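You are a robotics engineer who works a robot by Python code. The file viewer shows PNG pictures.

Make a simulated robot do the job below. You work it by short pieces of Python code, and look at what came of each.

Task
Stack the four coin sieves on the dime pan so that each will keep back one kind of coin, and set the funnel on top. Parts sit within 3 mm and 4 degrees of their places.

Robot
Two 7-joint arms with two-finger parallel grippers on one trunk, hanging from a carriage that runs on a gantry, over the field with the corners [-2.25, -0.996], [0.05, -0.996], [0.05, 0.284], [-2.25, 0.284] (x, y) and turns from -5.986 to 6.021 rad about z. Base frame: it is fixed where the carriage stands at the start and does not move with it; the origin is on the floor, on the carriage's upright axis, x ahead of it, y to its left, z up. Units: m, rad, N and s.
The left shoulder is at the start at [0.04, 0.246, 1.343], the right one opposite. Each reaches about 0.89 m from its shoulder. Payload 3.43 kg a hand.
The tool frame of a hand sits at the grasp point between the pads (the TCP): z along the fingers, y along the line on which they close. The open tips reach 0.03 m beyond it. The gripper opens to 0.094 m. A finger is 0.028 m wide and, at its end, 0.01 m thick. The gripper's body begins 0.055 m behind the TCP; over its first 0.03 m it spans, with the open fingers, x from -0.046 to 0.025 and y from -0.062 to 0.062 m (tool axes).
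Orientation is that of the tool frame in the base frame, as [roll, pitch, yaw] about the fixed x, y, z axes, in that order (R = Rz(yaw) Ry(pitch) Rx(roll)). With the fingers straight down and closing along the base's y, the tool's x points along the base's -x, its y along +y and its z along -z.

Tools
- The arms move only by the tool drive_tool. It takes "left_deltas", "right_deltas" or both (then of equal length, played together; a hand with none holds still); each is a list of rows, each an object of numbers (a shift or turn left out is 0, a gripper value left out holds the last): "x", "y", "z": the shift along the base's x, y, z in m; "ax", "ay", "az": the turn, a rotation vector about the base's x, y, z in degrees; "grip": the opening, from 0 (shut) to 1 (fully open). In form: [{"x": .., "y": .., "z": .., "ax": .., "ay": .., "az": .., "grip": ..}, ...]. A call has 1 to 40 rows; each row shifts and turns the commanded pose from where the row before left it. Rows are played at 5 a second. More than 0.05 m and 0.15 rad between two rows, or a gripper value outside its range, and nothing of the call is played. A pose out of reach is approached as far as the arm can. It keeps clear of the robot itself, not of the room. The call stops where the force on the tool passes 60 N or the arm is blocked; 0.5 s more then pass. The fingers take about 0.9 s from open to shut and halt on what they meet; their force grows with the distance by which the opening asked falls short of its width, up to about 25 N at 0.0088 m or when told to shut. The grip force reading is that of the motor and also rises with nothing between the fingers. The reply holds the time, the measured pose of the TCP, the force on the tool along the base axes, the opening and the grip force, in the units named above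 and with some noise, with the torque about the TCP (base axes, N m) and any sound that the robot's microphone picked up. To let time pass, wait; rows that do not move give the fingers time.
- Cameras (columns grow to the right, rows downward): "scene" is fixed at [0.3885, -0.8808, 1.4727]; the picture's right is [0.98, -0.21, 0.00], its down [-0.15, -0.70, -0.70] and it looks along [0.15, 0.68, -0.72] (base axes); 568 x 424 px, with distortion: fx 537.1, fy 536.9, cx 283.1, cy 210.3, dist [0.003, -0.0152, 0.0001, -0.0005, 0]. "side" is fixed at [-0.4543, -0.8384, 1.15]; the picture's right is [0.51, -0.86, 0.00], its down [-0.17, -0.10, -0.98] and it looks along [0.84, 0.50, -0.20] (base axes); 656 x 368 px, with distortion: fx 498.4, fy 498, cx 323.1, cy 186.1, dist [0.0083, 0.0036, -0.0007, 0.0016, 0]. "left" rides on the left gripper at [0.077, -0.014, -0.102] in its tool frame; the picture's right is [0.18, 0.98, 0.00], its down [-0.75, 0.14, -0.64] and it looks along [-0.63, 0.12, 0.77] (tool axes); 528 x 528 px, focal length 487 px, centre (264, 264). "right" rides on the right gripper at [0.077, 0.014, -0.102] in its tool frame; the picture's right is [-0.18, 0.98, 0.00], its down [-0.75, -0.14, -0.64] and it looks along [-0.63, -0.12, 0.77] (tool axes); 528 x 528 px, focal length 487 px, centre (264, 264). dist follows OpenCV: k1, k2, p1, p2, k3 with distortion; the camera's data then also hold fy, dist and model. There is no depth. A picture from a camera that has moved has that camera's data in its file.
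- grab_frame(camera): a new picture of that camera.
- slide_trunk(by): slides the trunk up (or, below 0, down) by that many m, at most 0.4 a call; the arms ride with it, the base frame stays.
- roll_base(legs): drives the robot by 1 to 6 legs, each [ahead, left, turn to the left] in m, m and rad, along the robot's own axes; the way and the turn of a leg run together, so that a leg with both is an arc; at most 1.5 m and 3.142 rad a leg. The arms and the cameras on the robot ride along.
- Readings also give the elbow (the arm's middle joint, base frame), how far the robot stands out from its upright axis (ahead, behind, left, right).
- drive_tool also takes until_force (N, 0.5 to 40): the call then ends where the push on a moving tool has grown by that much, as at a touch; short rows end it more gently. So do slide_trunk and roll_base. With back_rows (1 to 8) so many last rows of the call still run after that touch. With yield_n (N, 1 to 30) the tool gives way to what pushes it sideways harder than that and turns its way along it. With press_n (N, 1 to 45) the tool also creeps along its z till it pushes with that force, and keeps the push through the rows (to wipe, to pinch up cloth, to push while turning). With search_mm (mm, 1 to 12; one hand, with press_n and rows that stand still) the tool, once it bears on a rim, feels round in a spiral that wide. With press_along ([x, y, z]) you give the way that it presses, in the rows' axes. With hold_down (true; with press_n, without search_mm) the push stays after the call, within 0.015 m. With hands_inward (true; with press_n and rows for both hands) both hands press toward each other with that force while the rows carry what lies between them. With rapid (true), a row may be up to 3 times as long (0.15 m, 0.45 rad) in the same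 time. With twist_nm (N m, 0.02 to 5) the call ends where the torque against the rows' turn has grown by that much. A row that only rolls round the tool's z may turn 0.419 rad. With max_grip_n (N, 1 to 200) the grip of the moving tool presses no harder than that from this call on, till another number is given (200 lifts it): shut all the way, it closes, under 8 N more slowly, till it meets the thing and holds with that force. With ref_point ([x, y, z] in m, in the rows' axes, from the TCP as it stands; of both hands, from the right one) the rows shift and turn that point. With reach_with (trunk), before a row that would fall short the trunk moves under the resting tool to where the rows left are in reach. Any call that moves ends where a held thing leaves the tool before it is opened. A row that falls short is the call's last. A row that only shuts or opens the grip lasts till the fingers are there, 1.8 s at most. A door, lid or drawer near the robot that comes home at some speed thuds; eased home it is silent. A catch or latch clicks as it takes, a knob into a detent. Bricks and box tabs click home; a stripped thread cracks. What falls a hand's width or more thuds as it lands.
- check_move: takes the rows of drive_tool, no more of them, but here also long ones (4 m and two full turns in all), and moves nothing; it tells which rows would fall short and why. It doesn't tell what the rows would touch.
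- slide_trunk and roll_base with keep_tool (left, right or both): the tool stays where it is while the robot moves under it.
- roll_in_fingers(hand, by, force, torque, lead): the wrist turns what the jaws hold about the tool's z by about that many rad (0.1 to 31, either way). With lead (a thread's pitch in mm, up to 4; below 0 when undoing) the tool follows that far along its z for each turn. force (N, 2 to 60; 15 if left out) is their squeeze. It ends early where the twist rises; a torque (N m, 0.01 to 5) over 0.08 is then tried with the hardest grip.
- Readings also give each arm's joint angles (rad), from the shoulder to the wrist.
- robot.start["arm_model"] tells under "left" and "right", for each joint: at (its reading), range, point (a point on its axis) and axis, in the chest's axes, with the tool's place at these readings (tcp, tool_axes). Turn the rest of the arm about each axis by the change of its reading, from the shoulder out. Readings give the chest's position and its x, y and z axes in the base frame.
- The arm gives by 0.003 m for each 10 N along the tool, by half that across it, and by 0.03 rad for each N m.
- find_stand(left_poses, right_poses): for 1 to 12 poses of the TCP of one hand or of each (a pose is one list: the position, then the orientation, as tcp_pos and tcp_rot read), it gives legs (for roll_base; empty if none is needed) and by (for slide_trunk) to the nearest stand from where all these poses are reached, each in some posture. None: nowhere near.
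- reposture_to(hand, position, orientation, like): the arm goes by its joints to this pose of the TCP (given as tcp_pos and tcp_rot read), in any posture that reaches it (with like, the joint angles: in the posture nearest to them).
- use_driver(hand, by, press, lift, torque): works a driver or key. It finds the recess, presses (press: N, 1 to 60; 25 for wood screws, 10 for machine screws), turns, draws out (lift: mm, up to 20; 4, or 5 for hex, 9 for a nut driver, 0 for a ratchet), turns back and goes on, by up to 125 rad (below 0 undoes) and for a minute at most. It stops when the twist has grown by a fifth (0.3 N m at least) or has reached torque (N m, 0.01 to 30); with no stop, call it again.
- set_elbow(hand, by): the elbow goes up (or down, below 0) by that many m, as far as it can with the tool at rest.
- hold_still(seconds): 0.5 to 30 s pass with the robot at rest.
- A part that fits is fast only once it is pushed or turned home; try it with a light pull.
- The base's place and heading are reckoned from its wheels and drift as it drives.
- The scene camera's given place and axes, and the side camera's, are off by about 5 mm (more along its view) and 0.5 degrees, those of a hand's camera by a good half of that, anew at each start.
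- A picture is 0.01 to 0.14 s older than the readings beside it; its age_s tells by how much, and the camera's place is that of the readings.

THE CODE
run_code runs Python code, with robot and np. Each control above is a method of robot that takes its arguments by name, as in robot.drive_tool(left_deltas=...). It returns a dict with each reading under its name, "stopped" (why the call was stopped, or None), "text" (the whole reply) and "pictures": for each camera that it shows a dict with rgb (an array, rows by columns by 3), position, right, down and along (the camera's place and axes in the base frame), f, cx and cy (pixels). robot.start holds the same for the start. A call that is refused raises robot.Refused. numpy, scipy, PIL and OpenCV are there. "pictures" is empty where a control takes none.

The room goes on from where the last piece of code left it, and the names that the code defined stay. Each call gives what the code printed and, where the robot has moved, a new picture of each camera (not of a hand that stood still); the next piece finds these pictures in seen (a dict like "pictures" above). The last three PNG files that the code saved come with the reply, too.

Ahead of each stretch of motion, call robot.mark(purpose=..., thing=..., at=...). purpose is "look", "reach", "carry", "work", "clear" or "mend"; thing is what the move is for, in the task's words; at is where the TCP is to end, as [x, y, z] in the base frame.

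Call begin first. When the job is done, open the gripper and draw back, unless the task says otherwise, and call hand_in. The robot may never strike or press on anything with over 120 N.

Request:
begin()

```text
The code runs in /workdir/runs/start0.
time_s: 0.0
left_tcp_pos: [0.5306, -0.0691, 1.0352]
left_tcp_rot: [-3.141, 0.0, 3.141]
left_contact_force: [-0.8, -0.1, -0.5]
left_wrist_torque: [0.02, 0.02, 0.01]
left_finger_gap: 0.0941
left_finger_force: 0.0
left_joint angles: [0.651, -0.305, -0.588, 1.293, 0.328, -2.011, 0.344]
left_elbow: [0.2538, 0.129, 1.1059]
right_tcp_pos: [0.3923, -0.492, 1.0882]
right_tcp_rot: [-3.14, -0.001, -3.141]
right_contact_force: [0.1, 0.5, -0.1]
right_wrist_torque: [0.03, 0.0, 0.01]
right_finger_gap: 0.0941
right_finger_force: 0.0
right_joint angles: [-0.475, 1.941, 0.239, 1.908, -1.215, 0.223, 2.079]
right_elbow: [0.1235, -0.5616, 1.4432]
trunk travel left (down, up): [-0.576, 0.205]
robot x, y, heading: [-0.0021, 0.0056, 0.007]
stands out: [0.58, 0.094, 0.318, 0.638]
chest position: [-0.0005, 0.0008, 1.3424]
chest axes: [[1.0, 0.0, 0.0], [0.0, 1.0, 0.0], [0.0, 0.0, 1.0]]
at 0 s; pictures: scene, right, left, side
```

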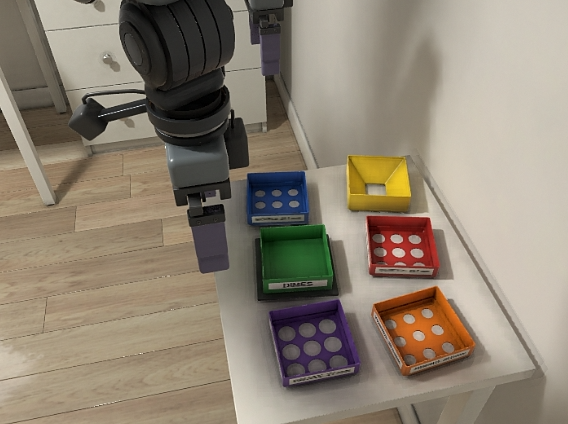

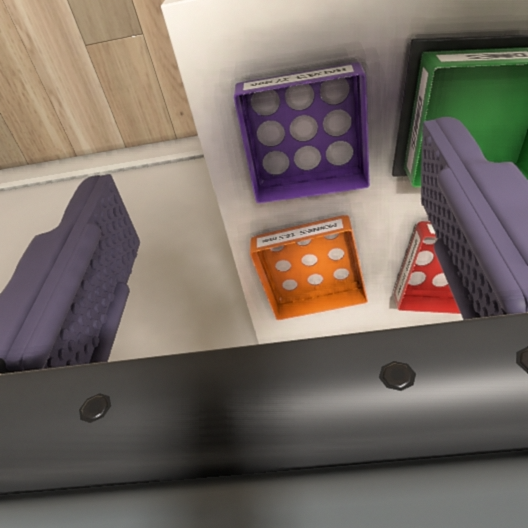

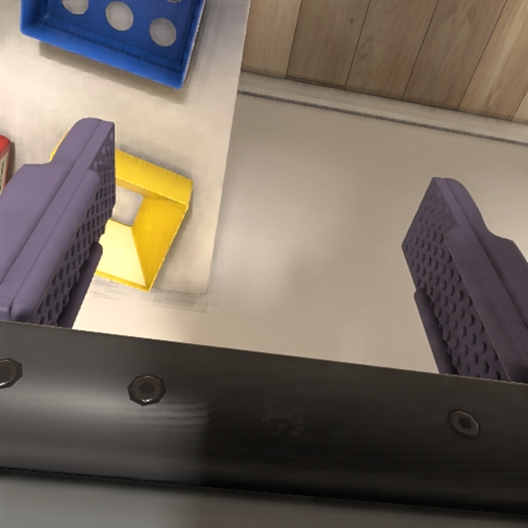

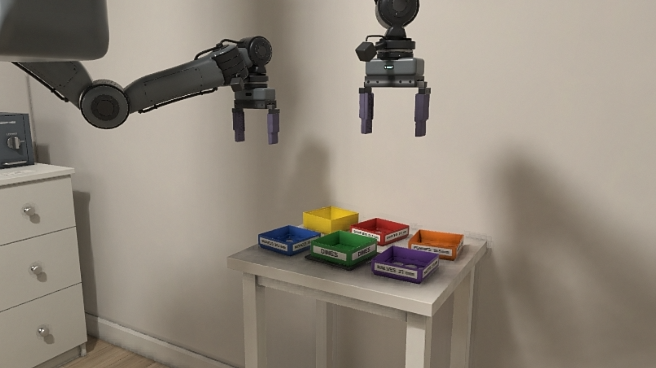

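```python
import cv2, os
from PIL import Image
print(robot.start.keys())
P=robot.start['pictures']
for k,v in P.items():
    print(k,{a:(b if a!='rgb' else b.shape) for a,b in v.items()})
def crop(img,x0,y0,x1,y1,s,name):
    c=cv2.resize(img[y0:y1,x0:x1],None,fx=s,fy=s,interpolation=cv2.INTER_CUBIC)
    Image.fromarray(c).save(name)
crop(P['scene']['rgb'],230,140,500,410,4,'a.png')
crop(P['side']['rgb'],240,190,480,300,5,'b.png')
crop(P['right']['rgb'],220,30,528,330,4,'c.png')
print(robot.start['arm_model'])
```

```text
dict_keys(['stopped', 'text', 'time_s', 'left_tcp_pos', 'left_tcp_rot', 'left_contact_force', 'left_wrist_torque', 'left_finger_gap', 'left_finger_force', 'left_joint angles', 'left_elbow', 'right_tcp_pos', 'right_tcp_rot', 'right_contact_force', 'right_wrist_torque', 'right_finger_gap', 'right_finger_force', 'right_joint angles', 'right_elbow', 'trunk travel left (down, up)', 'robot x, y, heading', 'stands out', 'chest position', 'chest axes', 'pictures', 'arm_model'])
scene {'position': array([ 0.3885, -0.8808,  1.4727]), 'right': array([ 0.9776, -0.2107,  0.    ]), 'down': array([-0.1507, -0.699 , -0.6991]), 'along': array([ 0.1473,  0.6834, -0.7151]), 'f': 537.1, 'cx': 283.1, 'cy': 210.3, 'fy': 536.9, 'dist': array([ 0.003 , -0.0152,  0.0001, -0.0005,  0.    ]), 'model': 'radial', 'age_s': 0.116, 'rgb': (424, 568, 3)}
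right {'position': array([ 0.3147, -0.4744,  1.1902]), 'right': array([0.1827, 0.9832, 0.0015]), 'down': array([ 0.7531, -0.1409,  0.6427]), 'along': array([ 0.632 , -0.1163, -0.7662]), 'f': 486.9, 'cx': 264.0, 'cy': 264.0, 'age_s': 0.12, 'rgb': (528, 528, 3)}
left {'position': array([ 0.4532, -0.0827,  1.1385]), 'right': array([-1.834e-01,  9.830e-01, -5.000e-04]), 'down': array([0.753 , 0.1408, 0.6428]), 'along': array([ 0.6319,  0.1174, -0.7661]), 'f': 486.9, 'cx': 264.0, 'cy': 264.0, 'age_s': 0.102, 'rgb': (528, 528, 3)}
side {'position': array([-0.4543, -0.8384,  1.15  ]), 'right': array([ 0.5118, -0.8591,  0.    ]), 'down': array([-0.1744, -0.1039, -0.9792]), 'along': array([ 0.8412,  0.5011, -0.203 ]), 'f': 498.4, 'cx': 323.1, 'cy': 186.1, 'fy': 498.0, 'dist': array([ 0.0083,  0.0036, -0.0007,  0.0016,  0.    ]), 'model': 'radial', 'age_s': 0.112, 'rgb': (368, 656, 3)}
{'left': {'at': [0.65118, -0.30561, -0.58887, 1.29294, 0.32795, -2.0101, 0.34366], 'range': [[-1.15192, 2.96706], [-0.40143, 2.56563], [-2.56563, 2.56563], [0.03491, 2.51327], [-1.46608, 1.46608], [-2.00713, 2.00713], [-3.00197, 3.00197]], 'point': [[0.04, 0.1732, 0.0], [0.04, 0.2462, 0.0], [0.0988, 0.2156, -0.0771], [0.2534, 0.1277, -0.237], [0.4633, -0.0443, -0.1508], [0.5298, -0.0682, -0.1175], [0.5299, -0.0682, -0.1725]], 'axis': [[0.0, -1.0, 0.0], [0.7953, 0.0, 0.6062], [-0.5781, 0.3008, 0.7585], [-0.5934, -0.7931, -0.1377], [-0.4022, 0.144, 0.9041], [-0.3371, -0.9415, -0.0001], [-0.0021, 0.0007, 1.0]], 'slides': [False, False, False, False, False, False, False], 'tcp': [0.5302, -0.0683, -0.3075], 'tool_axes': [[-1.0, 0.0001, -0.0021], [0.0001, 1.0, -0.0007], [0.0021, -0.0007, -1.0]]}, 'right': {'at': [-0.47508, 1.94028, 0.23981, 1.90695, -1.21527, 0.2234, 2.07904], 'range': [[-1.15192, 2.96706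], [-0.40143, 2.56563], [-2.56563, 2.56563], [0.03491, 2.51327], [-1.46608, 1.46608], [-2.00713, 2.00713], [-3.00197, 3.00197]], 'point': [[0.04, -0.1732, 0.0], [0.04, -0.2462, 0.0], [0.0568, -0.341, 0.0327], [0.1261, -0.5594, 0.1011], [0.3834, -0.4761, 0.012], [0.3919, -0.4912, -0.0642], [0.3919, -0.4912, -0.1192]], 'axis': [[0.0, -1.0, 0.0], [-0.8893, 0.0, 0.4573], [0.1652, -0.9325, 0.3211], [0.203, 0.3508, 0.9142], [0.4743, -0.852, 0.2216], [0.8737, 0.4864, 0.0001], [0.0001, 0.0, -1.0]], 'slides': [False, False, False, False, False, False, False], 'tcp': [0.3919, -0.4912, -0.2542], 'tool_axes': [[-1.0, 0.0002, -0.0001], [0.0002, 1.0, 0.0], [0.0001, 0.0, -1.0]]}}
at 0 s; pictures: a.png, b.png, c.png
```

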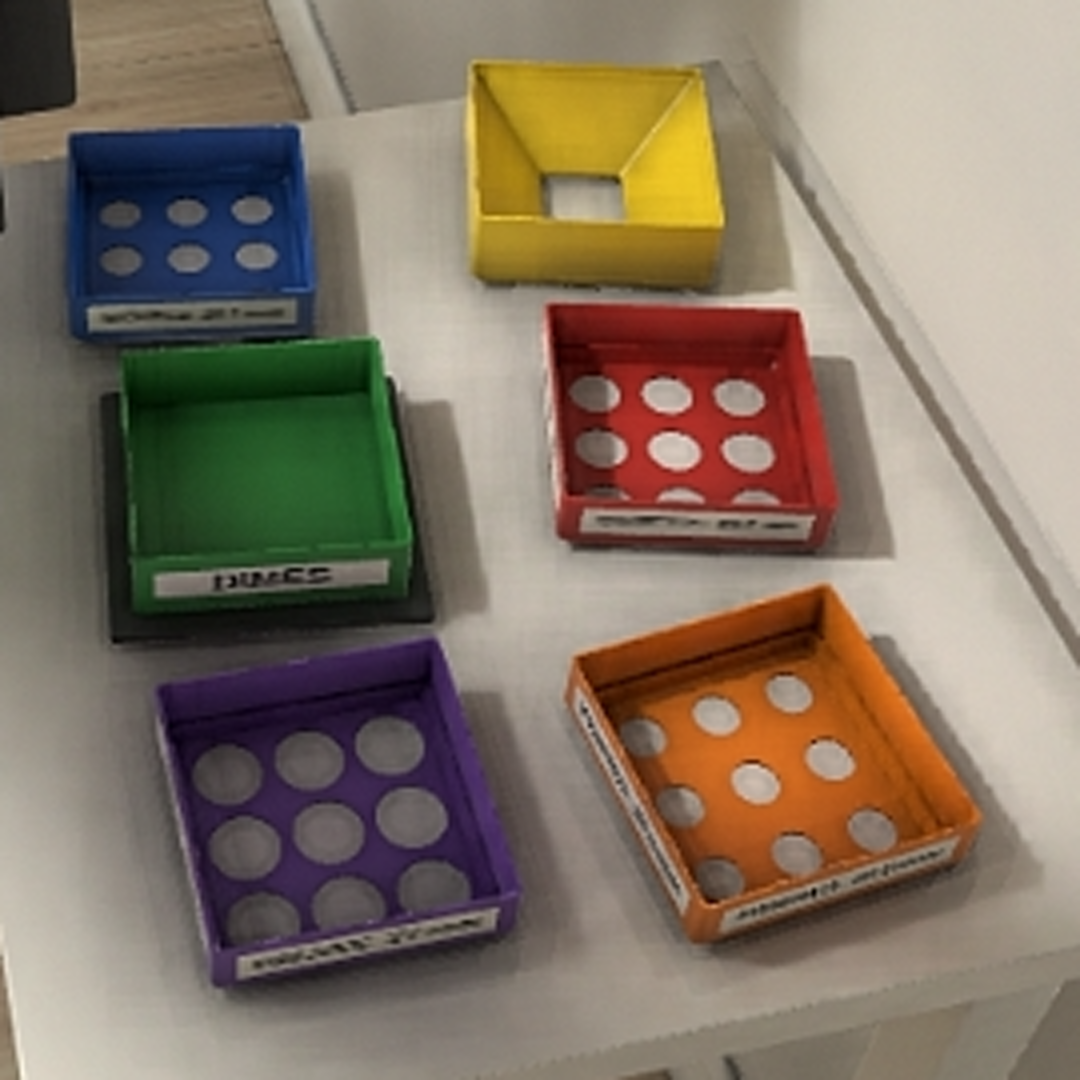

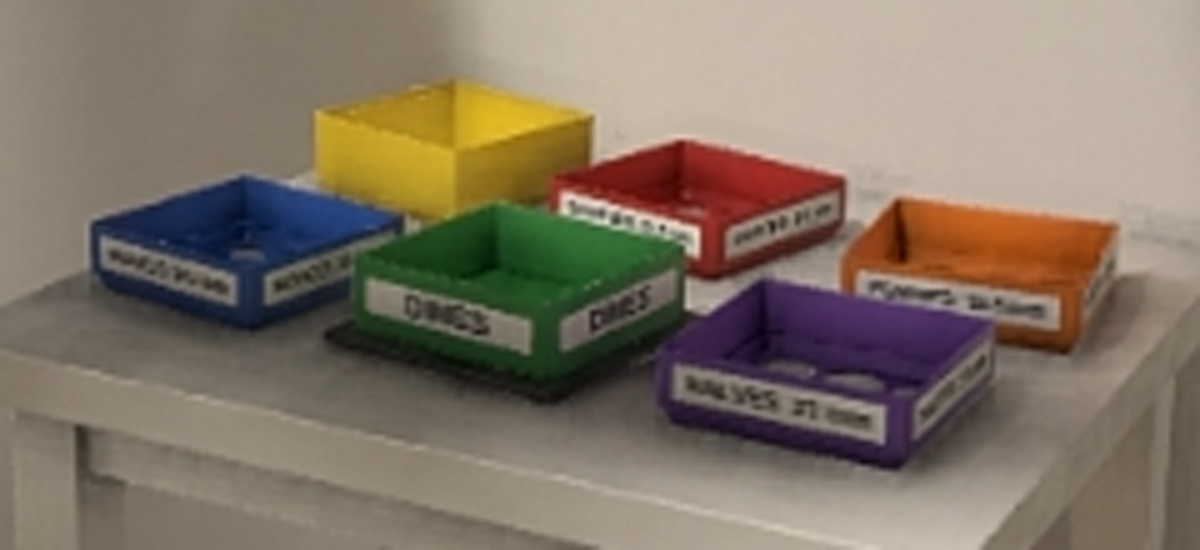

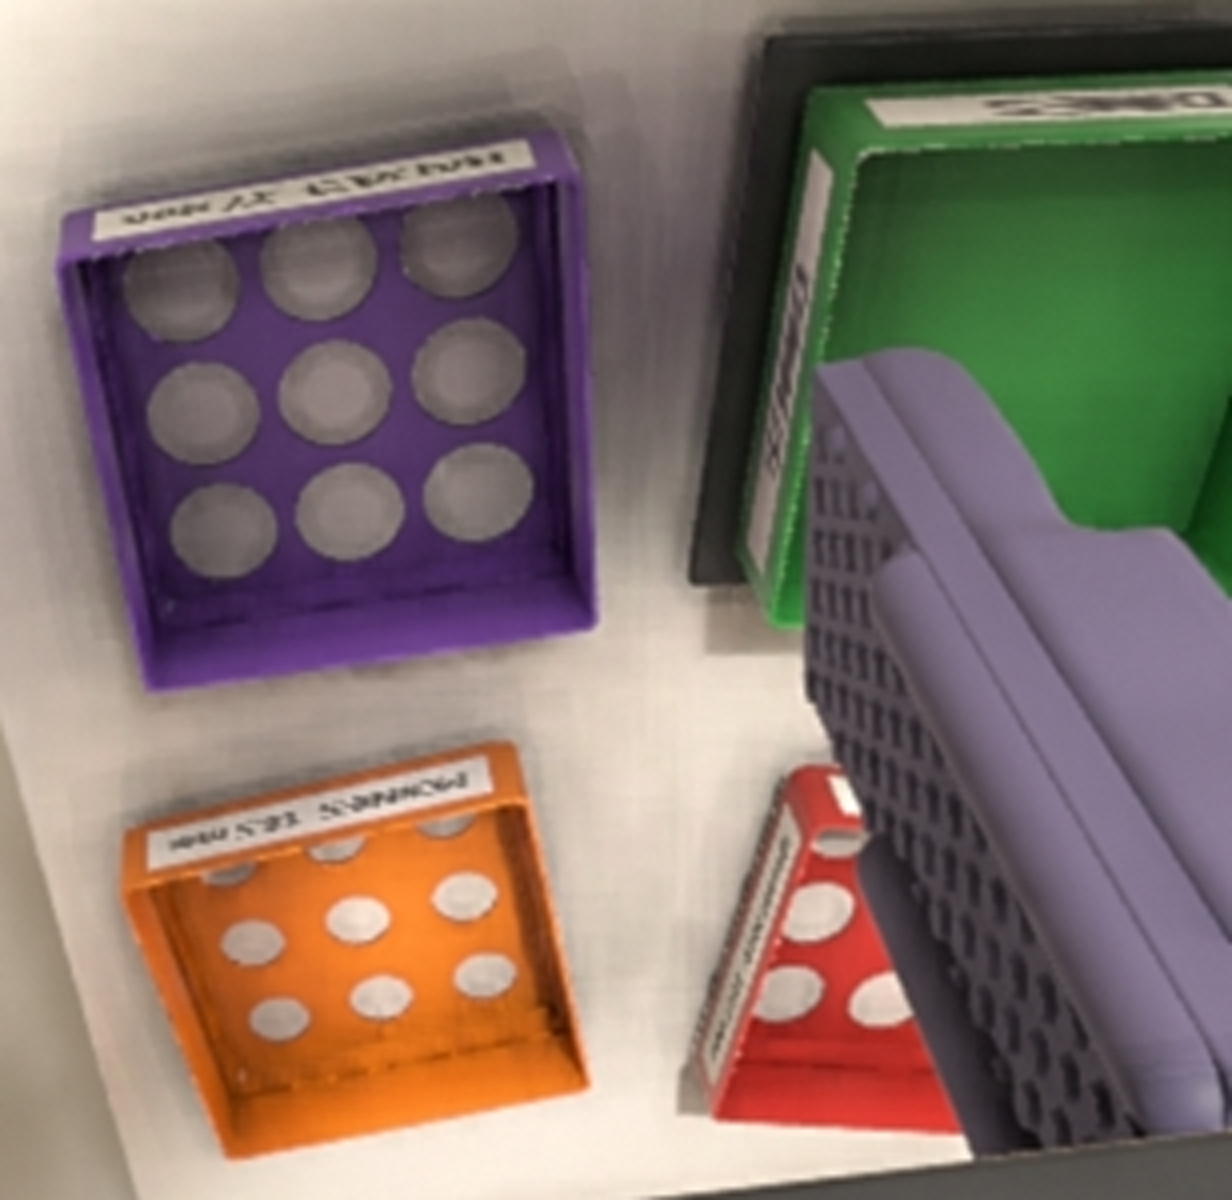

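```python
def avg(cam,n=8):
    ims=[];
    for i in range(n):
        r=robot.grab_frame(camera=cam)
        p=r['pictures'][cam]; ims.append(p['rgb'].astype(np.float32))
    q=dict(p); q['rgb']=np.clip(np.mean(ims,0),0,255).astype(np.uint8); q['f32']=np.mean(ims,0)
    return q
S0={c:avg(c,8) for c in ['scene','side','right','left']}
for k,v in S0.items(): print(k,v['position'],v['along'])
def gcrop(img,x0,y0,x1,y1,s,name,step=10):
    c=cv2.resize(img[y0:y1,x0:x1],None,fx=s,fy=s,interpolation=cv2.INTER_CUBIC).copy()
    for x in range((x0//step+1)*step,x1,step):
        X=int((x-x0+0.5)*s); cv2.line(c,(X,0),(X,8),(255,0,0),1); cv2.putText(c,str(x),(X-12,20),0,0.35,(255,0,0),1)
    for y in range((y0//step+1)*step,y1,step):
        Y=int((y-y0+0.5)*s); cv2.line(c,(0,Y),(8,Y),(255,0,0),1); cv2.putText(c,str(y),(10,Y+4),0,0.35,(255,0,0),1)
    Image.fromarray(c).save(name)
crop(S0['scene']['rgb'],230,140,500,410,4,'a.png')
crop(S0['side']['rgb'],240,190,480,300,5,'b.png')
crop(S0['left']['rgb'],0,0,264,300,4,'c.png')
```

```text
scene [ 0.3885 -0.8808  1.4727] [ 0.1473  0.6834 -0.7151]
side [-0.4543 -0.8384  1.15  ] [ 0.8412  0.5011 -0.203 ]
right [ 0.3147 -0.4744  1.1902] [ 0.632  -0.1163 -0.7662]
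left [ 0.4532 -0.0827  1.1385] [ 0.6319  0.1174 -0.7661]
at 0 s; pictures: a.png, b.png, c.png
```

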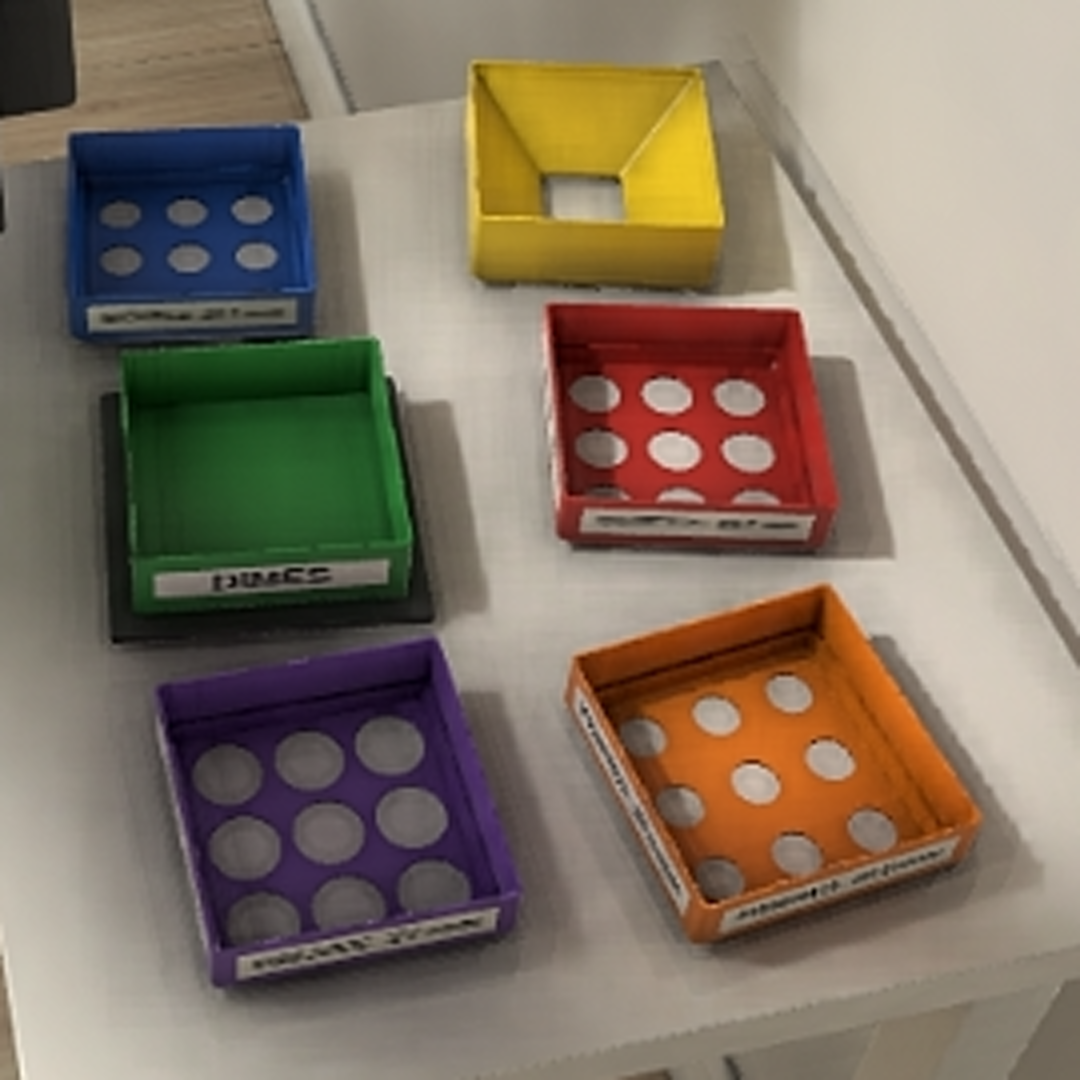

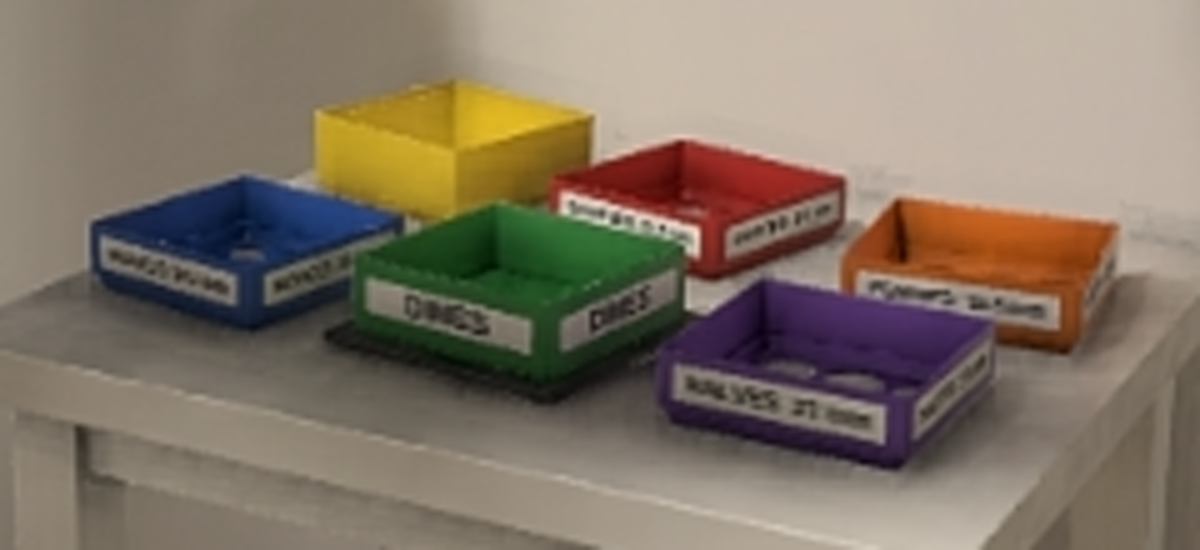

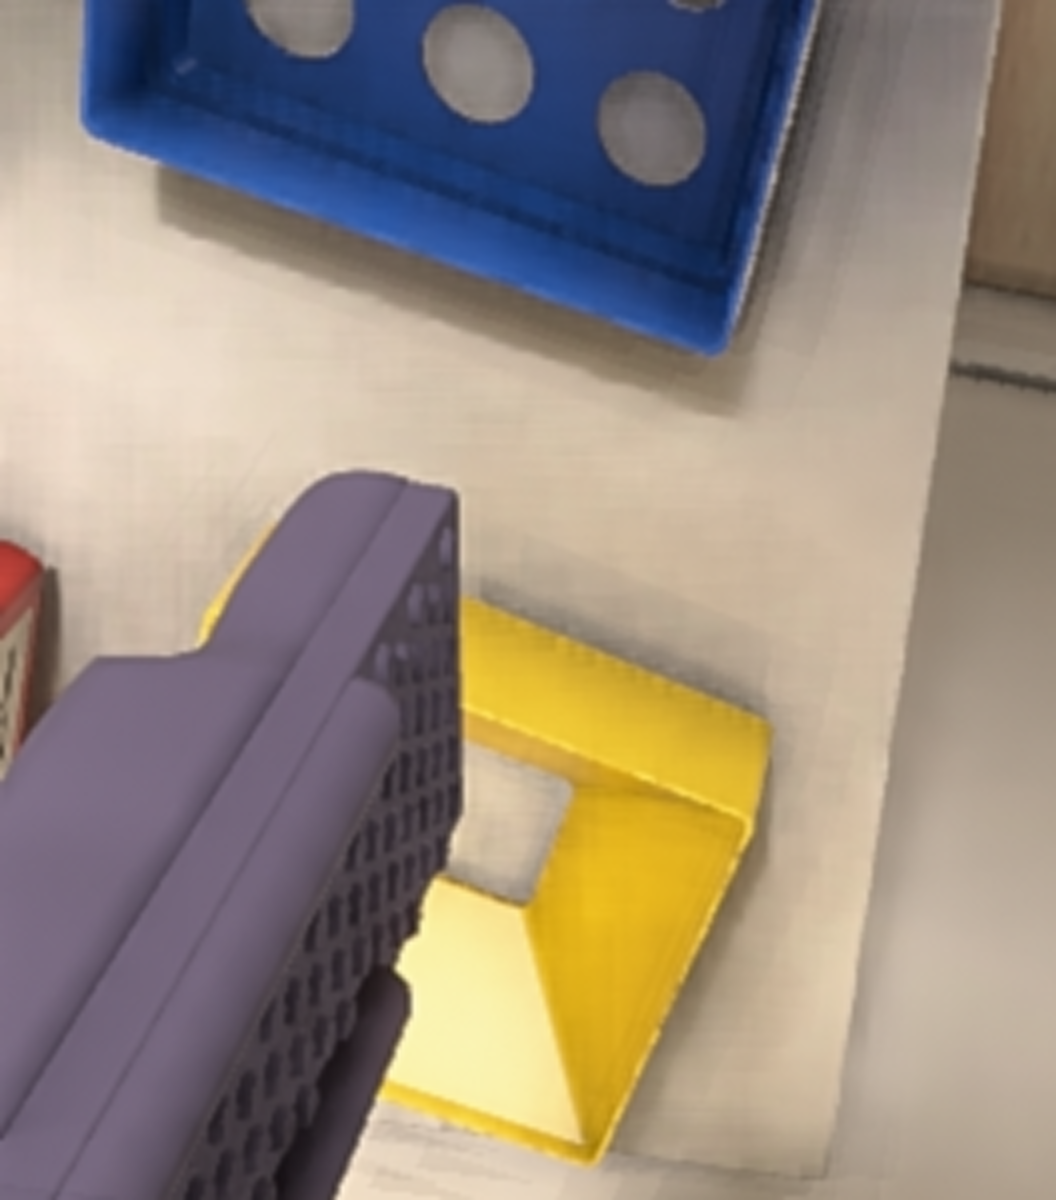

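```python
from scipy.optimize import least_squares
from scipy.spatial.transform import Rotation as Rot
def camR(c): 
    M=np.array([c['right'],c['down'],c['along']],float)
    u,s,vt=np.linalg.svd(M); return u@vt
def proj(c,X,d=None):
    X=np.atleast_2d(X); R=camR(c); p=np.array(c['position'],float)
    Y=(X-p)@R.T
    if d is not None:
        Y=(Y-d[:3])@Rot.from_rotvec(d[3:6]).as_matrix()
    x=Y[:,0]/Y[:,2]; y=Y[:,1]/Y[:,2]
    if 'dist' in c:
        k1,k2,p1,p2,k3=c['dist']; r2=x*x+y*y; f=1+k1*r2+k2*r2*r2+k3*r2**3
        x,y=x*f+2*p1*x*y+p2*(r2+2*x*x), y*f+p1*(r2+2*y*y)+2*p2*x*y
    return np.stack([c['f']*x+c['cx'],c.get('fy',c['f'])*y+c['cy']],1)
def un(pt,x0,y0,s): return (x0+(pt[0]+.5)/s-.5,y0+(pt[1]+.5)/s-.5)
raw={'scene':((230,140,4),{'blue':[(68,131),(299,125),(317,291),(70,302)],'green':[(121,349),(378,338),(412,541),(133,557)],'purple':[(156,686),(437,638),(520,892),(213,953)],'orange':[(573,657),(830,585),(981,820),(695,907)],'red':[(546,304),(802,310),(838,507),(557,503)],'yellow':[(470,62),(703,68),(724,225),(474,218)]}),
'side':((240,190,5),{'blue':[(91,222),(245,175),(404,213),(252,262)],'green':[(353,252),(497,202),(686,243),(545,298)],'purple':[(660,345),(765,279),(996,318),(903,397)],'orange':[(841,260),(897,198),(1119,222),(1076,290)],'red':[(550,180),(685,140),(846,175),(712,218)],'yellow':[(315,111),(455,80),(594,115),(457,150)]}),
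'right':((220,30,4),{'purple':[(580,172),(598,628),(146,692),(57,265)],'orange':[(527,798),(591,1087),(229,1159),(122,890)],'green':[None,None,(775,628),(858,152)],'red':[None,None,(714,1118),(803,830)]}),
'left':((0,0,4),{'blue':[None,(722,356),(85,130),None],'yellow':[(752,822),(597,1165),None,None]})}
names=['green','orange','blue','red','purple','yellow']
CS=np.array([[-1,1],[1,1],[1,-1],[-1,-1]],float)
def sq(cx,cy,yaw,w,z):
    c,s=np.cos(yaw),np.sin(yaw); q=CS*w/2
    return np.stack([cx+c*q[:,0]-s*q[:,1],cy+s*q[:,0]+c*q[:,1],np.full(4,z)],1)
cams=['scene','side','right','left']
def unpack(p):
    o={n:p[3*i:3*i+3] for i,n in enumerate(names)}
    w,zs,zg,zy=p[18:22]; d={c:p[22+6*i:28+6*i] for i,c in enumerate(cams)}
    z={n:zs for n in names}; z['green']=zg; z['yellow']=zy
    return o,w,z,d
def res(p):
    o,w,z,d=unpack(p); r=[]
    for c,(cr,ob) in raw.items():
        for n,pts in ob.items():
            uv=proj(S0[c],sq(*o[n],w,z[n]),d[c])
            for k,pt in enumerate(pts):
                if pt: r+=list((uv[k]-un(pt,*cr))/0.6)
        sp,sr=(0.004,0.006) if c in('scene','side') else (0.002,0.004)
        r+=list(d[c][:3]/sp)+list(d[c][3:]/sr)
    return np.array(r)
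p0=np.r_[[.5,-.35,0, .65,-.5,0, .5,-.2,0, .65,-.35,0, .5,-.5,0, .7,-.2,0],.11,.8,.8,.8,np.zeros(24)]
s=least_squares(res,p0)
o,w,z,d=unpack(s.x)
print(np.sqrt(np.mean(s.fun**2)),w,z)
for n in names: print(n,o[n][:2].round(4),np.degrees(o[n][2]).round(1))
for c in cams: print(c,d[c].round(4))
print(np.sqrt(np.diag(np.linalg.inv(s.jac.T@s.jac)))[:22].round(4))
```

```text
0.8417149798041655 0.11050438456940835 {'green': np.float64(0.7923812435831226), 'orange': np.float64(0.7824991317976616), 'blue': np.float64(0.7824991317976616), 'red': np.float64(0.7824991317976616), 'purple': np.float64(0.7824991317976616), 'yellow': np.float64(0.79429825419054)}
green [ 0.5298 -0.3178] -8.1
orange [ 0.6835 -0.4896] 5.4
blue [ 0.5302 -0.1651] -9.6
red [ 0.7128 -0.3276] -14.0
purple [ 0.5196 -0.4748] -0.8
yellow [ 0.7239 -0.1726] -15.4
scene [ 0.0043 -0.0046  0.0052  0.0002 -0.0046  0.0041]
side [ 0.0013  0.003  -0.0014  0.0017  0.0063 -0.0025]
right [-0.001   0.0002 -0.0028 -0.0035 -0.001  -0.0003]
left [-0.0004 -0.0005  0.0015 -0.0014 -0.0007 -0.0005]
[0.0019 0.0017 0.0049 0.0023 0.0018 0.0044 0.0019 0.0019 0.0049 0.0024
 0.0019 0.0055 0.0018 0.0016 0.0038 0.0025 0.002  0.0054 0.0005 0.0023
 0.0024 0.0025]
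at 0 s; pictures: none, as the robot has not moved
```

```python
D=dict(d); O={n:o[n].copy() for n in names}; W=w; Z=dict(z)
def zoom(c,x0,y0,x1,y1,s,name,pts=None,dd=None,gamma=1.0,lines=None):
    img=c['f32'] if 'f32' in c else c['rgb'].astype(np.float32)
    im=cv2.resize(img[y0:y1,x0:x1],None,fx=s,fy=s,interpolation=cv2.INTER_CUBIC)
    im=(255*np.clip(im/255,0,1)**gamma).astype(np.uint8).copy()
    if pts is not None:
        for u in proj(c,pts,dd):
            cv2.circle(im,(int(round((u[0]-x0+.5)*s-.5)),int(round((u[1]-y0+.5)*s-.5))),2,(0,255,255),-1)
    if lines is not None:
        for L in lines:
            u=proj(c,L,dd); q=((u-[x0,y0]+.5)*s-.5)
            cv2.polylines(im,[np.round(q*16).astype(np.int32)],True,(0,255,255),1,cv2.LINE_AA,4)
    Image.fromarray(im).save(name)
zoom(S0['side'],360,230,450,295,13,'a.png',gamma=0.6)
zoom(S0['side'],250,200,385,280,9,'b.png',gamma=0.6)
zoom(S0['right'],225,50,380,215,7,'c.png',gamma=0.6)
```

```text
at 0 s; pictures: a.png, b.png, c.png
```

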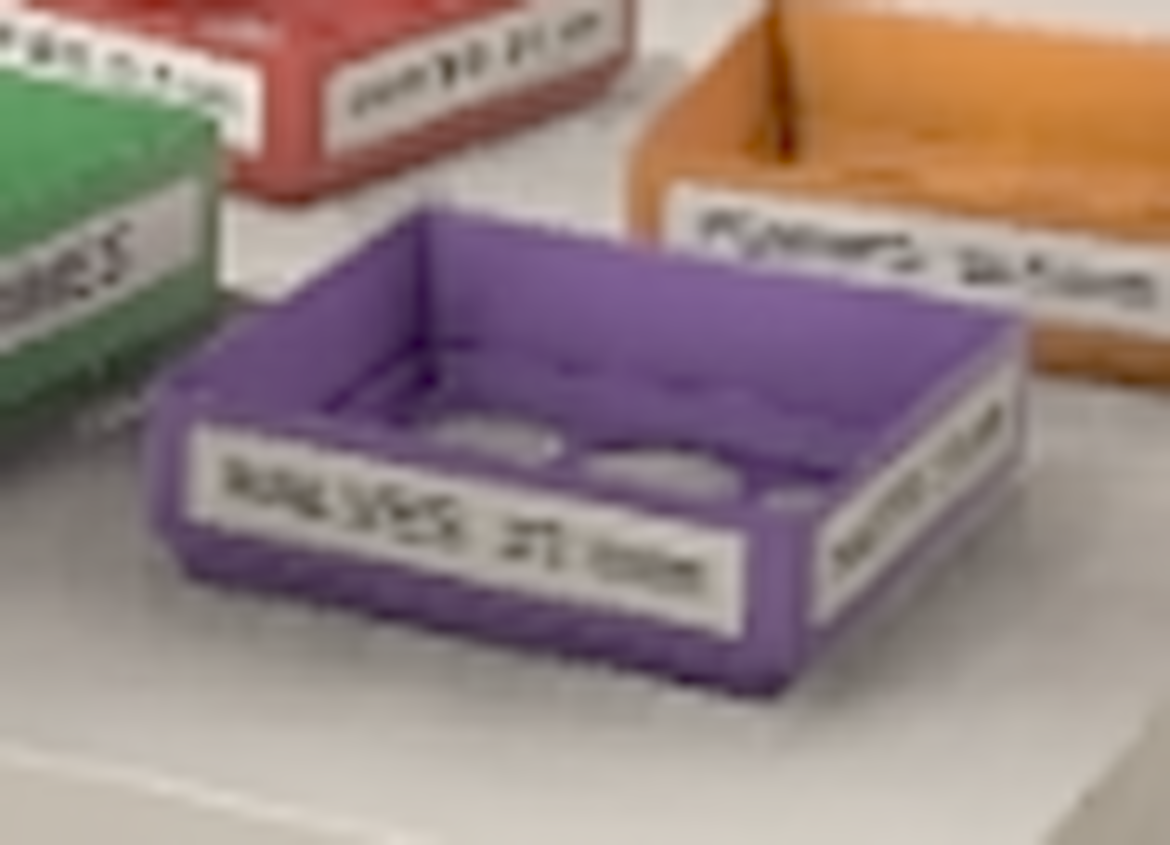

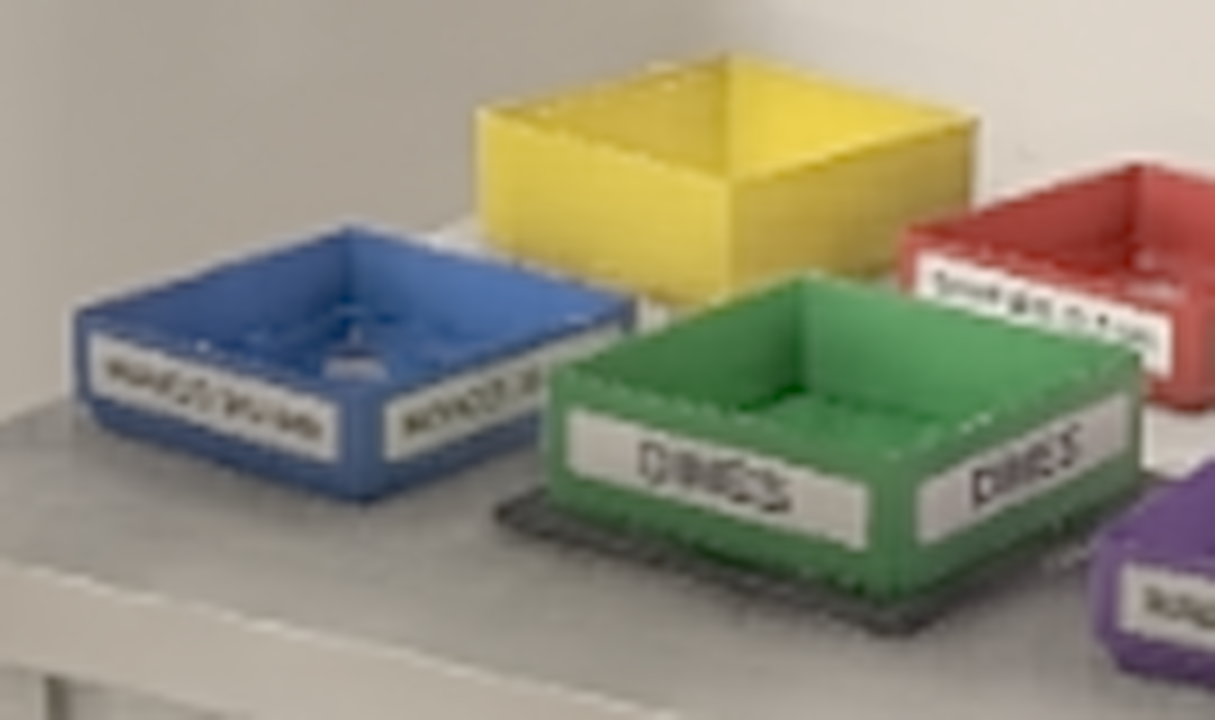

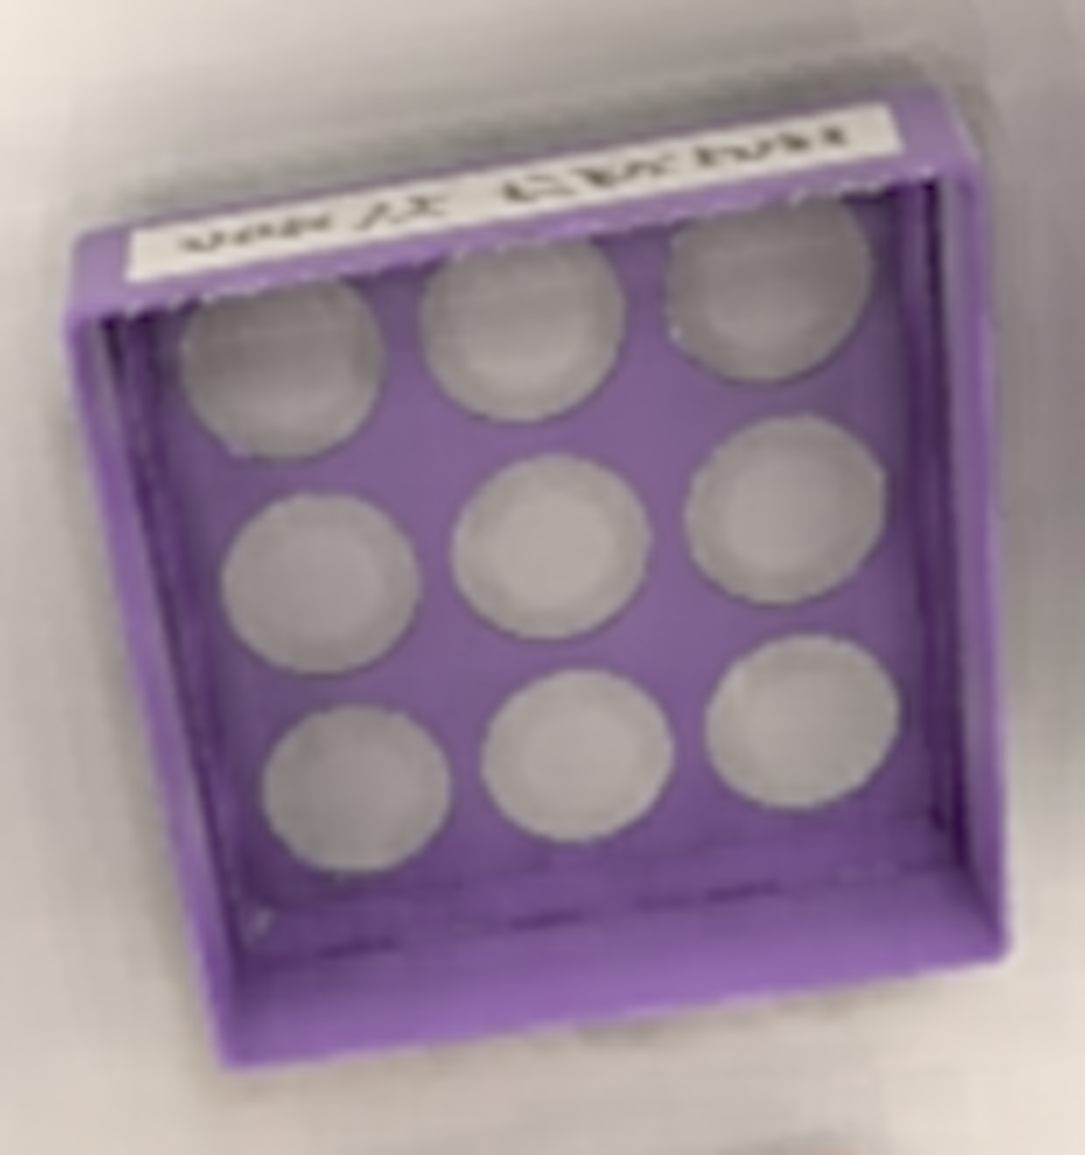

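```python
def ray(c,uv,dd=None):
    # numeric inverse
    R=camR(c); p=np.array(c['position'],float)
    x=np.array([(uv[0]-c['cx'])/c['f'],(uv[1]-c['cy'])/c.get('fy',c['f'])])
    if 'dist' in c:
        x=cv2.undistortPoints(np.array([[uv]],np.float64),np.array([[c['f'],0,c['cx']],[0,c['fy'],c['cy']],[0,0,1]]),np.array(c['dist']))[0,0]
    v=np.r_[x,1.]
    if dd is not None:
        v=Rot.from_rotvec(dd[3:6]).as_matrix()@v; p=p+dd[:3]@R
    v=v@R
    return p,v/np.linalg.norm(v)
def onz(c,uv,z,dd=None):
    p,v=ray(c,uv,dd); return p+v*(z-p[2])/v[2]
def tri(rs):
    A=sum(np.eye(3)-np.outer(v,v) for p,v in rs); b=sum((np.eye(3)-np.outer(v,v))@p for p,v in rs)
    X=np.linalg.solve(A,b); return X,[np.linalg.norm(np.cross(X-p,v)) for p,v in rs]
def loc(n,X):
    c,s=np.cos(O[n][2]),np.sin(O[n][2]); q=X[:2]-O[n][:2]; return np.array([c*q[0]+s*q[1],-s*q[0]+c*q[1],X[2]]).round(4)
# funnel hole corners
for a,b in [((623,174),(527,907))]:
    X,e=tri([ray(S0['scene'],un(a,230,140,4),D['scene']),ray(S0['left'],un(b,0,0,4),D['left'])]); print('hole FR',loc('yellow',X),e)
X,e=tri([ray(S0['scene'],un((541,172),230,140,4),D['scene']),ray(S0['left'],un((574,787),0,0,4),D['left'])]); print('hole FL',loc('yellow',X),e)
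X,e=tri([ray(S0['scene'],un((697,80),230,140,4),D['scene']),ray(S0['left'],un((585,1143),0,0,4),D['left'])]); print('slope top FR',loc('yellow',X),e)
# purple holes
for a,b in [((329,833),(551,546)),((389,745),(803,720)),((308,760),(785,510)),((411,817),(577,755))]:
    X,e=tri([ray(S0['scene'],un(a,230,140,4),D['scene']),ray(S0['right'],un(b,225,50,7),D['right'])]); print('purple hole',loc('purple',X),e)
L=lambda n,w,z: sq(*O[n],w,z)
zoom(S0['side'],250,200,450,295,6,'a.png',dd=D['side'],gamma=0.6,lines=[L('purple',.11,.7825),L('purple',.11,.7585),L('purple',.1,.7505),L('green',.11,.7924),L('green',.11,.7555),L('yellow',.11,.7943),L('yellow',.11,.7505)])
zoom(S0['scene'],335,145,425,220,13,'b.png',gamma=0.9)
zoom(S0['left'],85,140,205,300,7,'c.png',gamma=1.3)
```

```text
hole FR [0.02   0.0198 0.7545] [np.float64(0.0008725038683723499), np.float64(0.0008725038683721891)]
hole FL [-0.0193  0.0196  0.755 ] [np.float64(0.00011758288094287012), np.float64(0.00011758288094295068)]
slope top FR [0.0541 0.0516 0.7895] [np.float64(0.0004863094818769387), np.float64(0.0004863094818769514)]
purple hole [4.000e-04 3.000e-04 7.475e-01] [np.float64(0.0003753824524480281), np.float64(0.00037538245244812715)]
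purple hole [0.0322 0.0327 0.7481] [np.float64(0.00021209137959250768), np.float64(0.0002120913795926352)]
purple hole [-1.000e-04  3.240e-02  7.484e-01] [np.float64(7.711123864581107e-05), np.float64(7.711123864590584e-05)]
purple hole [3.230e-02 2.000e-04 7.483e-01] [np.float64(0.00034292299980865314), np.float64(0.00034292299980862603)]
at 0 s; pictures: a.png, b.png, c.png
```

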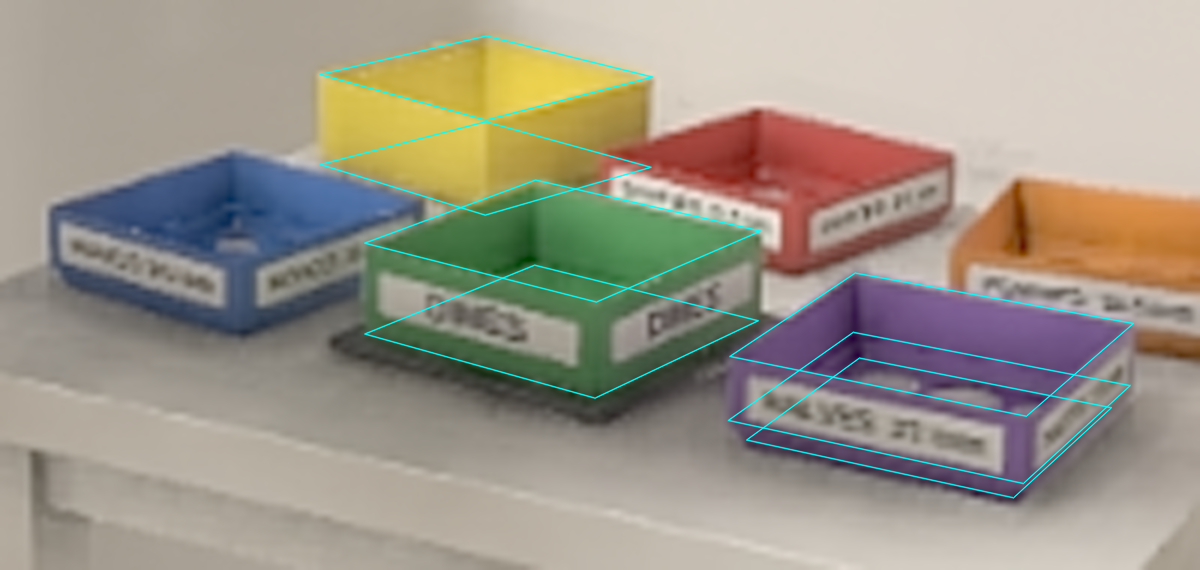

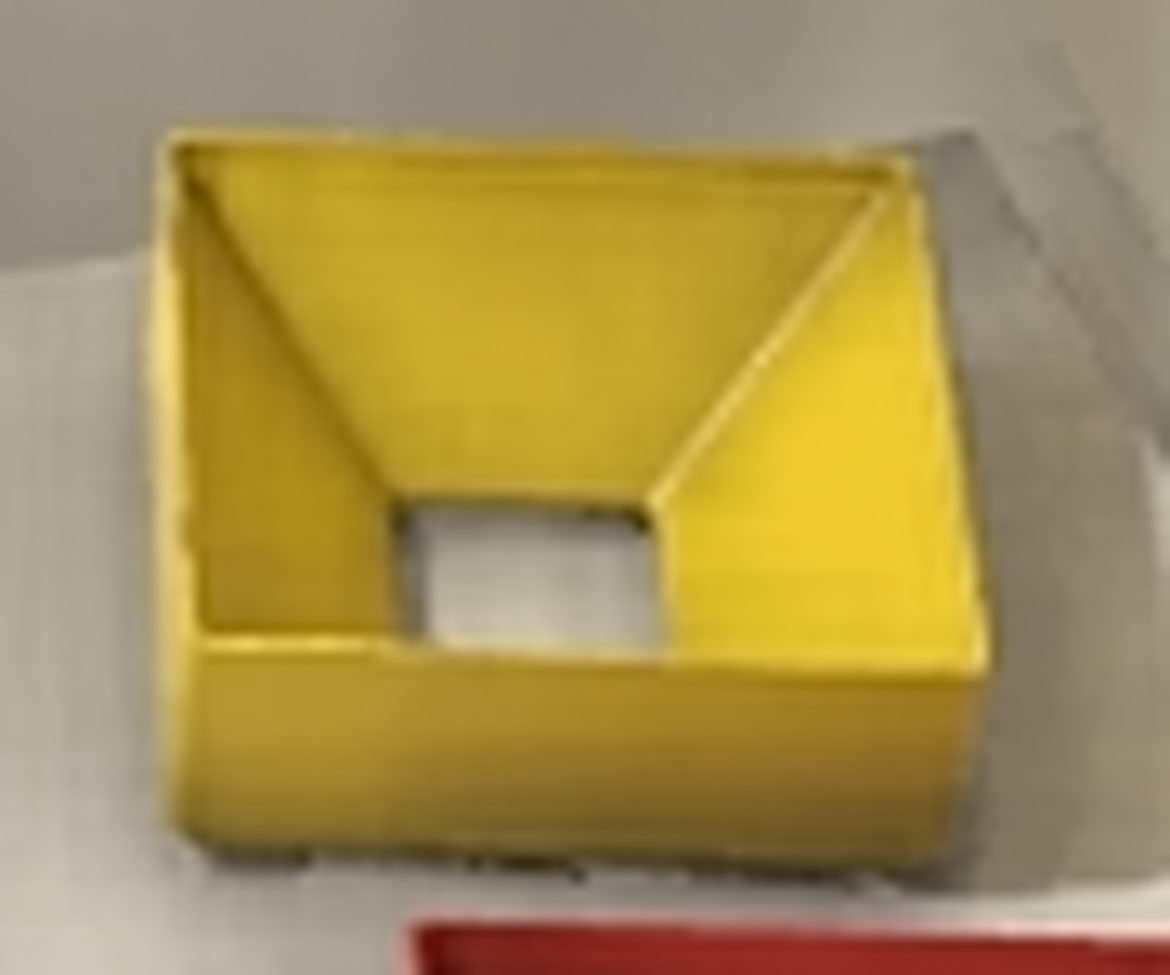

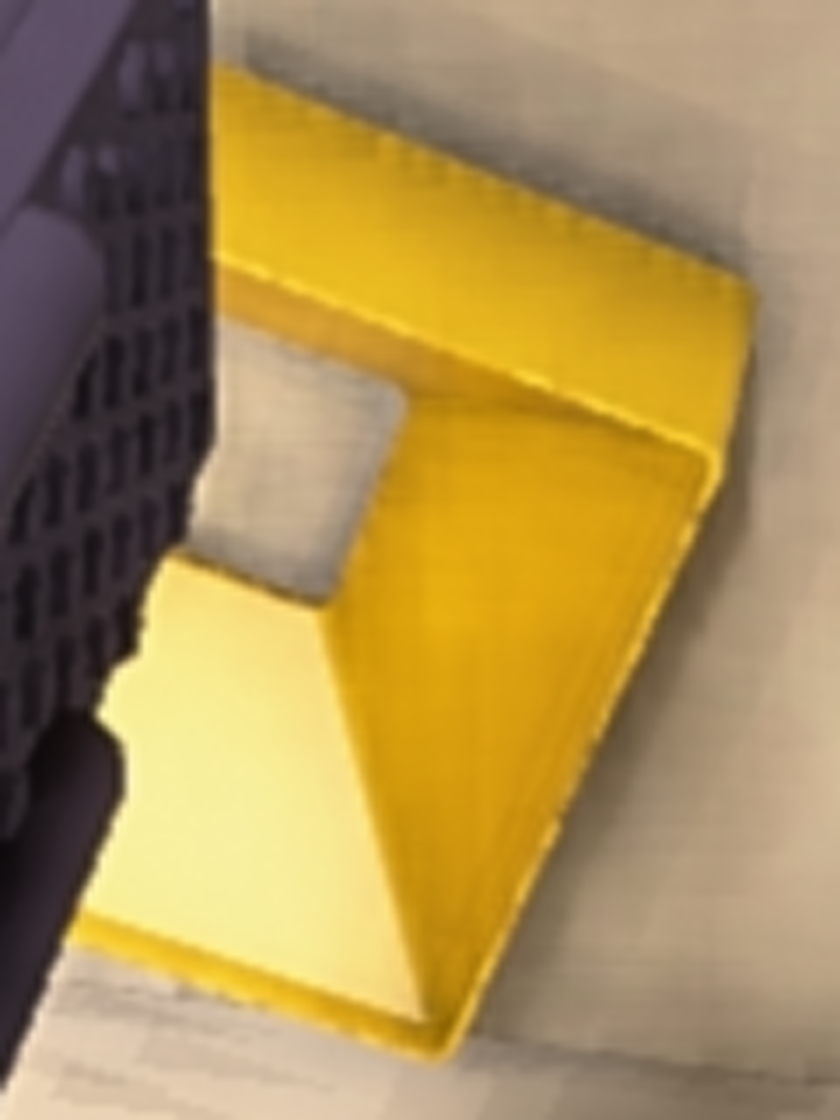

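```python
# hole diameters from the scene picture, back-projected
def topview(c,n,z,dd,half=0.065,res=0.00025,pose=None):
    g=np.arange(-half,half,res); gx,gy=np.meshgrid(g,-g)
    cx,cy,yw=O[n] if pose is None else pose
    cs,sn=np.cos(yw),np.sin(yw)
    X=np.stack([cx+cs*gx-sn*gy,cy+sn*gx+cs*gy,np.full_like(gx,z)],-1).reshape(-1,3)
    uv=proj(c,X,dd).reshape(len(g),len(g),2).astype(np.float32)
    return cv2.remap(c['f32'] if 'f32' in c else c['rgb'].astype(np.float32),uv[...,0],uv[...,1],cv2.INTER_CUBIC)
for n in ['orange','blue','red','purple']:
    t=topview(S0['scene'],n,0.7485,D['scene']); ch={'orange':2,'blue':0,'red':1,'purple':1}[n]
    a=t[...,ch]; m=len(a)//2
    hi=np.median(a[m-20:m+20,m-20:m+20]); lo=np.median(a[m-70:m-58,m+58:m+70])
    nl,lab,st,ce=cv2.connectedComponentsWithStats((a>(hi+lo)/2).astype(np.uint8))
    k=lab[m,m]; print(n,'hole d mm',2*np.sqrt(st[k,4]/np.pi)*.25, (ce[k]-m)*.25)
def toolR(yaw): return Rot.from_euler('z',yaw).as_matrix()@np.diag([-1.,1,-1])
def rpy(R): return list(Rot.from_matrix(R).as_euler('xyz'))
def wp(n,lx,ly,z):
    c,s=np.cos(O[n][2]),np.sin(O[n][2]); return np.array([O[n][0]+c*lx-s*ly,O[n][1]+s*lx+c*ly,z])
for nm,(lx,ly,dy) in {'+y':(0,.054,0),'-y':(0,-.054,0),'-x':(-.054,0,np.pi/2)}.items():
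    poses=[list(wp(n,lx,ly,.795))+rpy(toolR(O[n][2]+dy)) for n in names[1:]]+[list(wp('green',lx,ly,z))+rpy(toolR(O['green'][2]+dy)) for z in(.82,.96)]
    r=robot.find_stand(right_poses=[[float(x) for x in p] for p in poses]); print(nm,r['text'] if r else r)
```

```text
orange hole d mm 17.416926294072457 [ 1.36057188 -0.3374213 ]
blue hole d mm 18.558321498747173 [ 0.03327172 -1.46551525]
red hole d mm 21.872808665880964 [ 0.3253493  -1.96660845]
purple hole d mm 25.65357070048899 [ 0.37079807 -0.19153567]
+y legs: [[0.0497, 0.0, 0.0], [0.0, 0.0, 0.524]]
by: -0.2
-y legs: [[0.0497, -0.075, 0.0], [0.0, 0.0, 0.524]]
by: -0.2
-x legs: [[0.0497, 0.0, 0.0], [0.0, 0.0, 0.262]]
by: -0.2
at 0 s; pictures: scene, side
```

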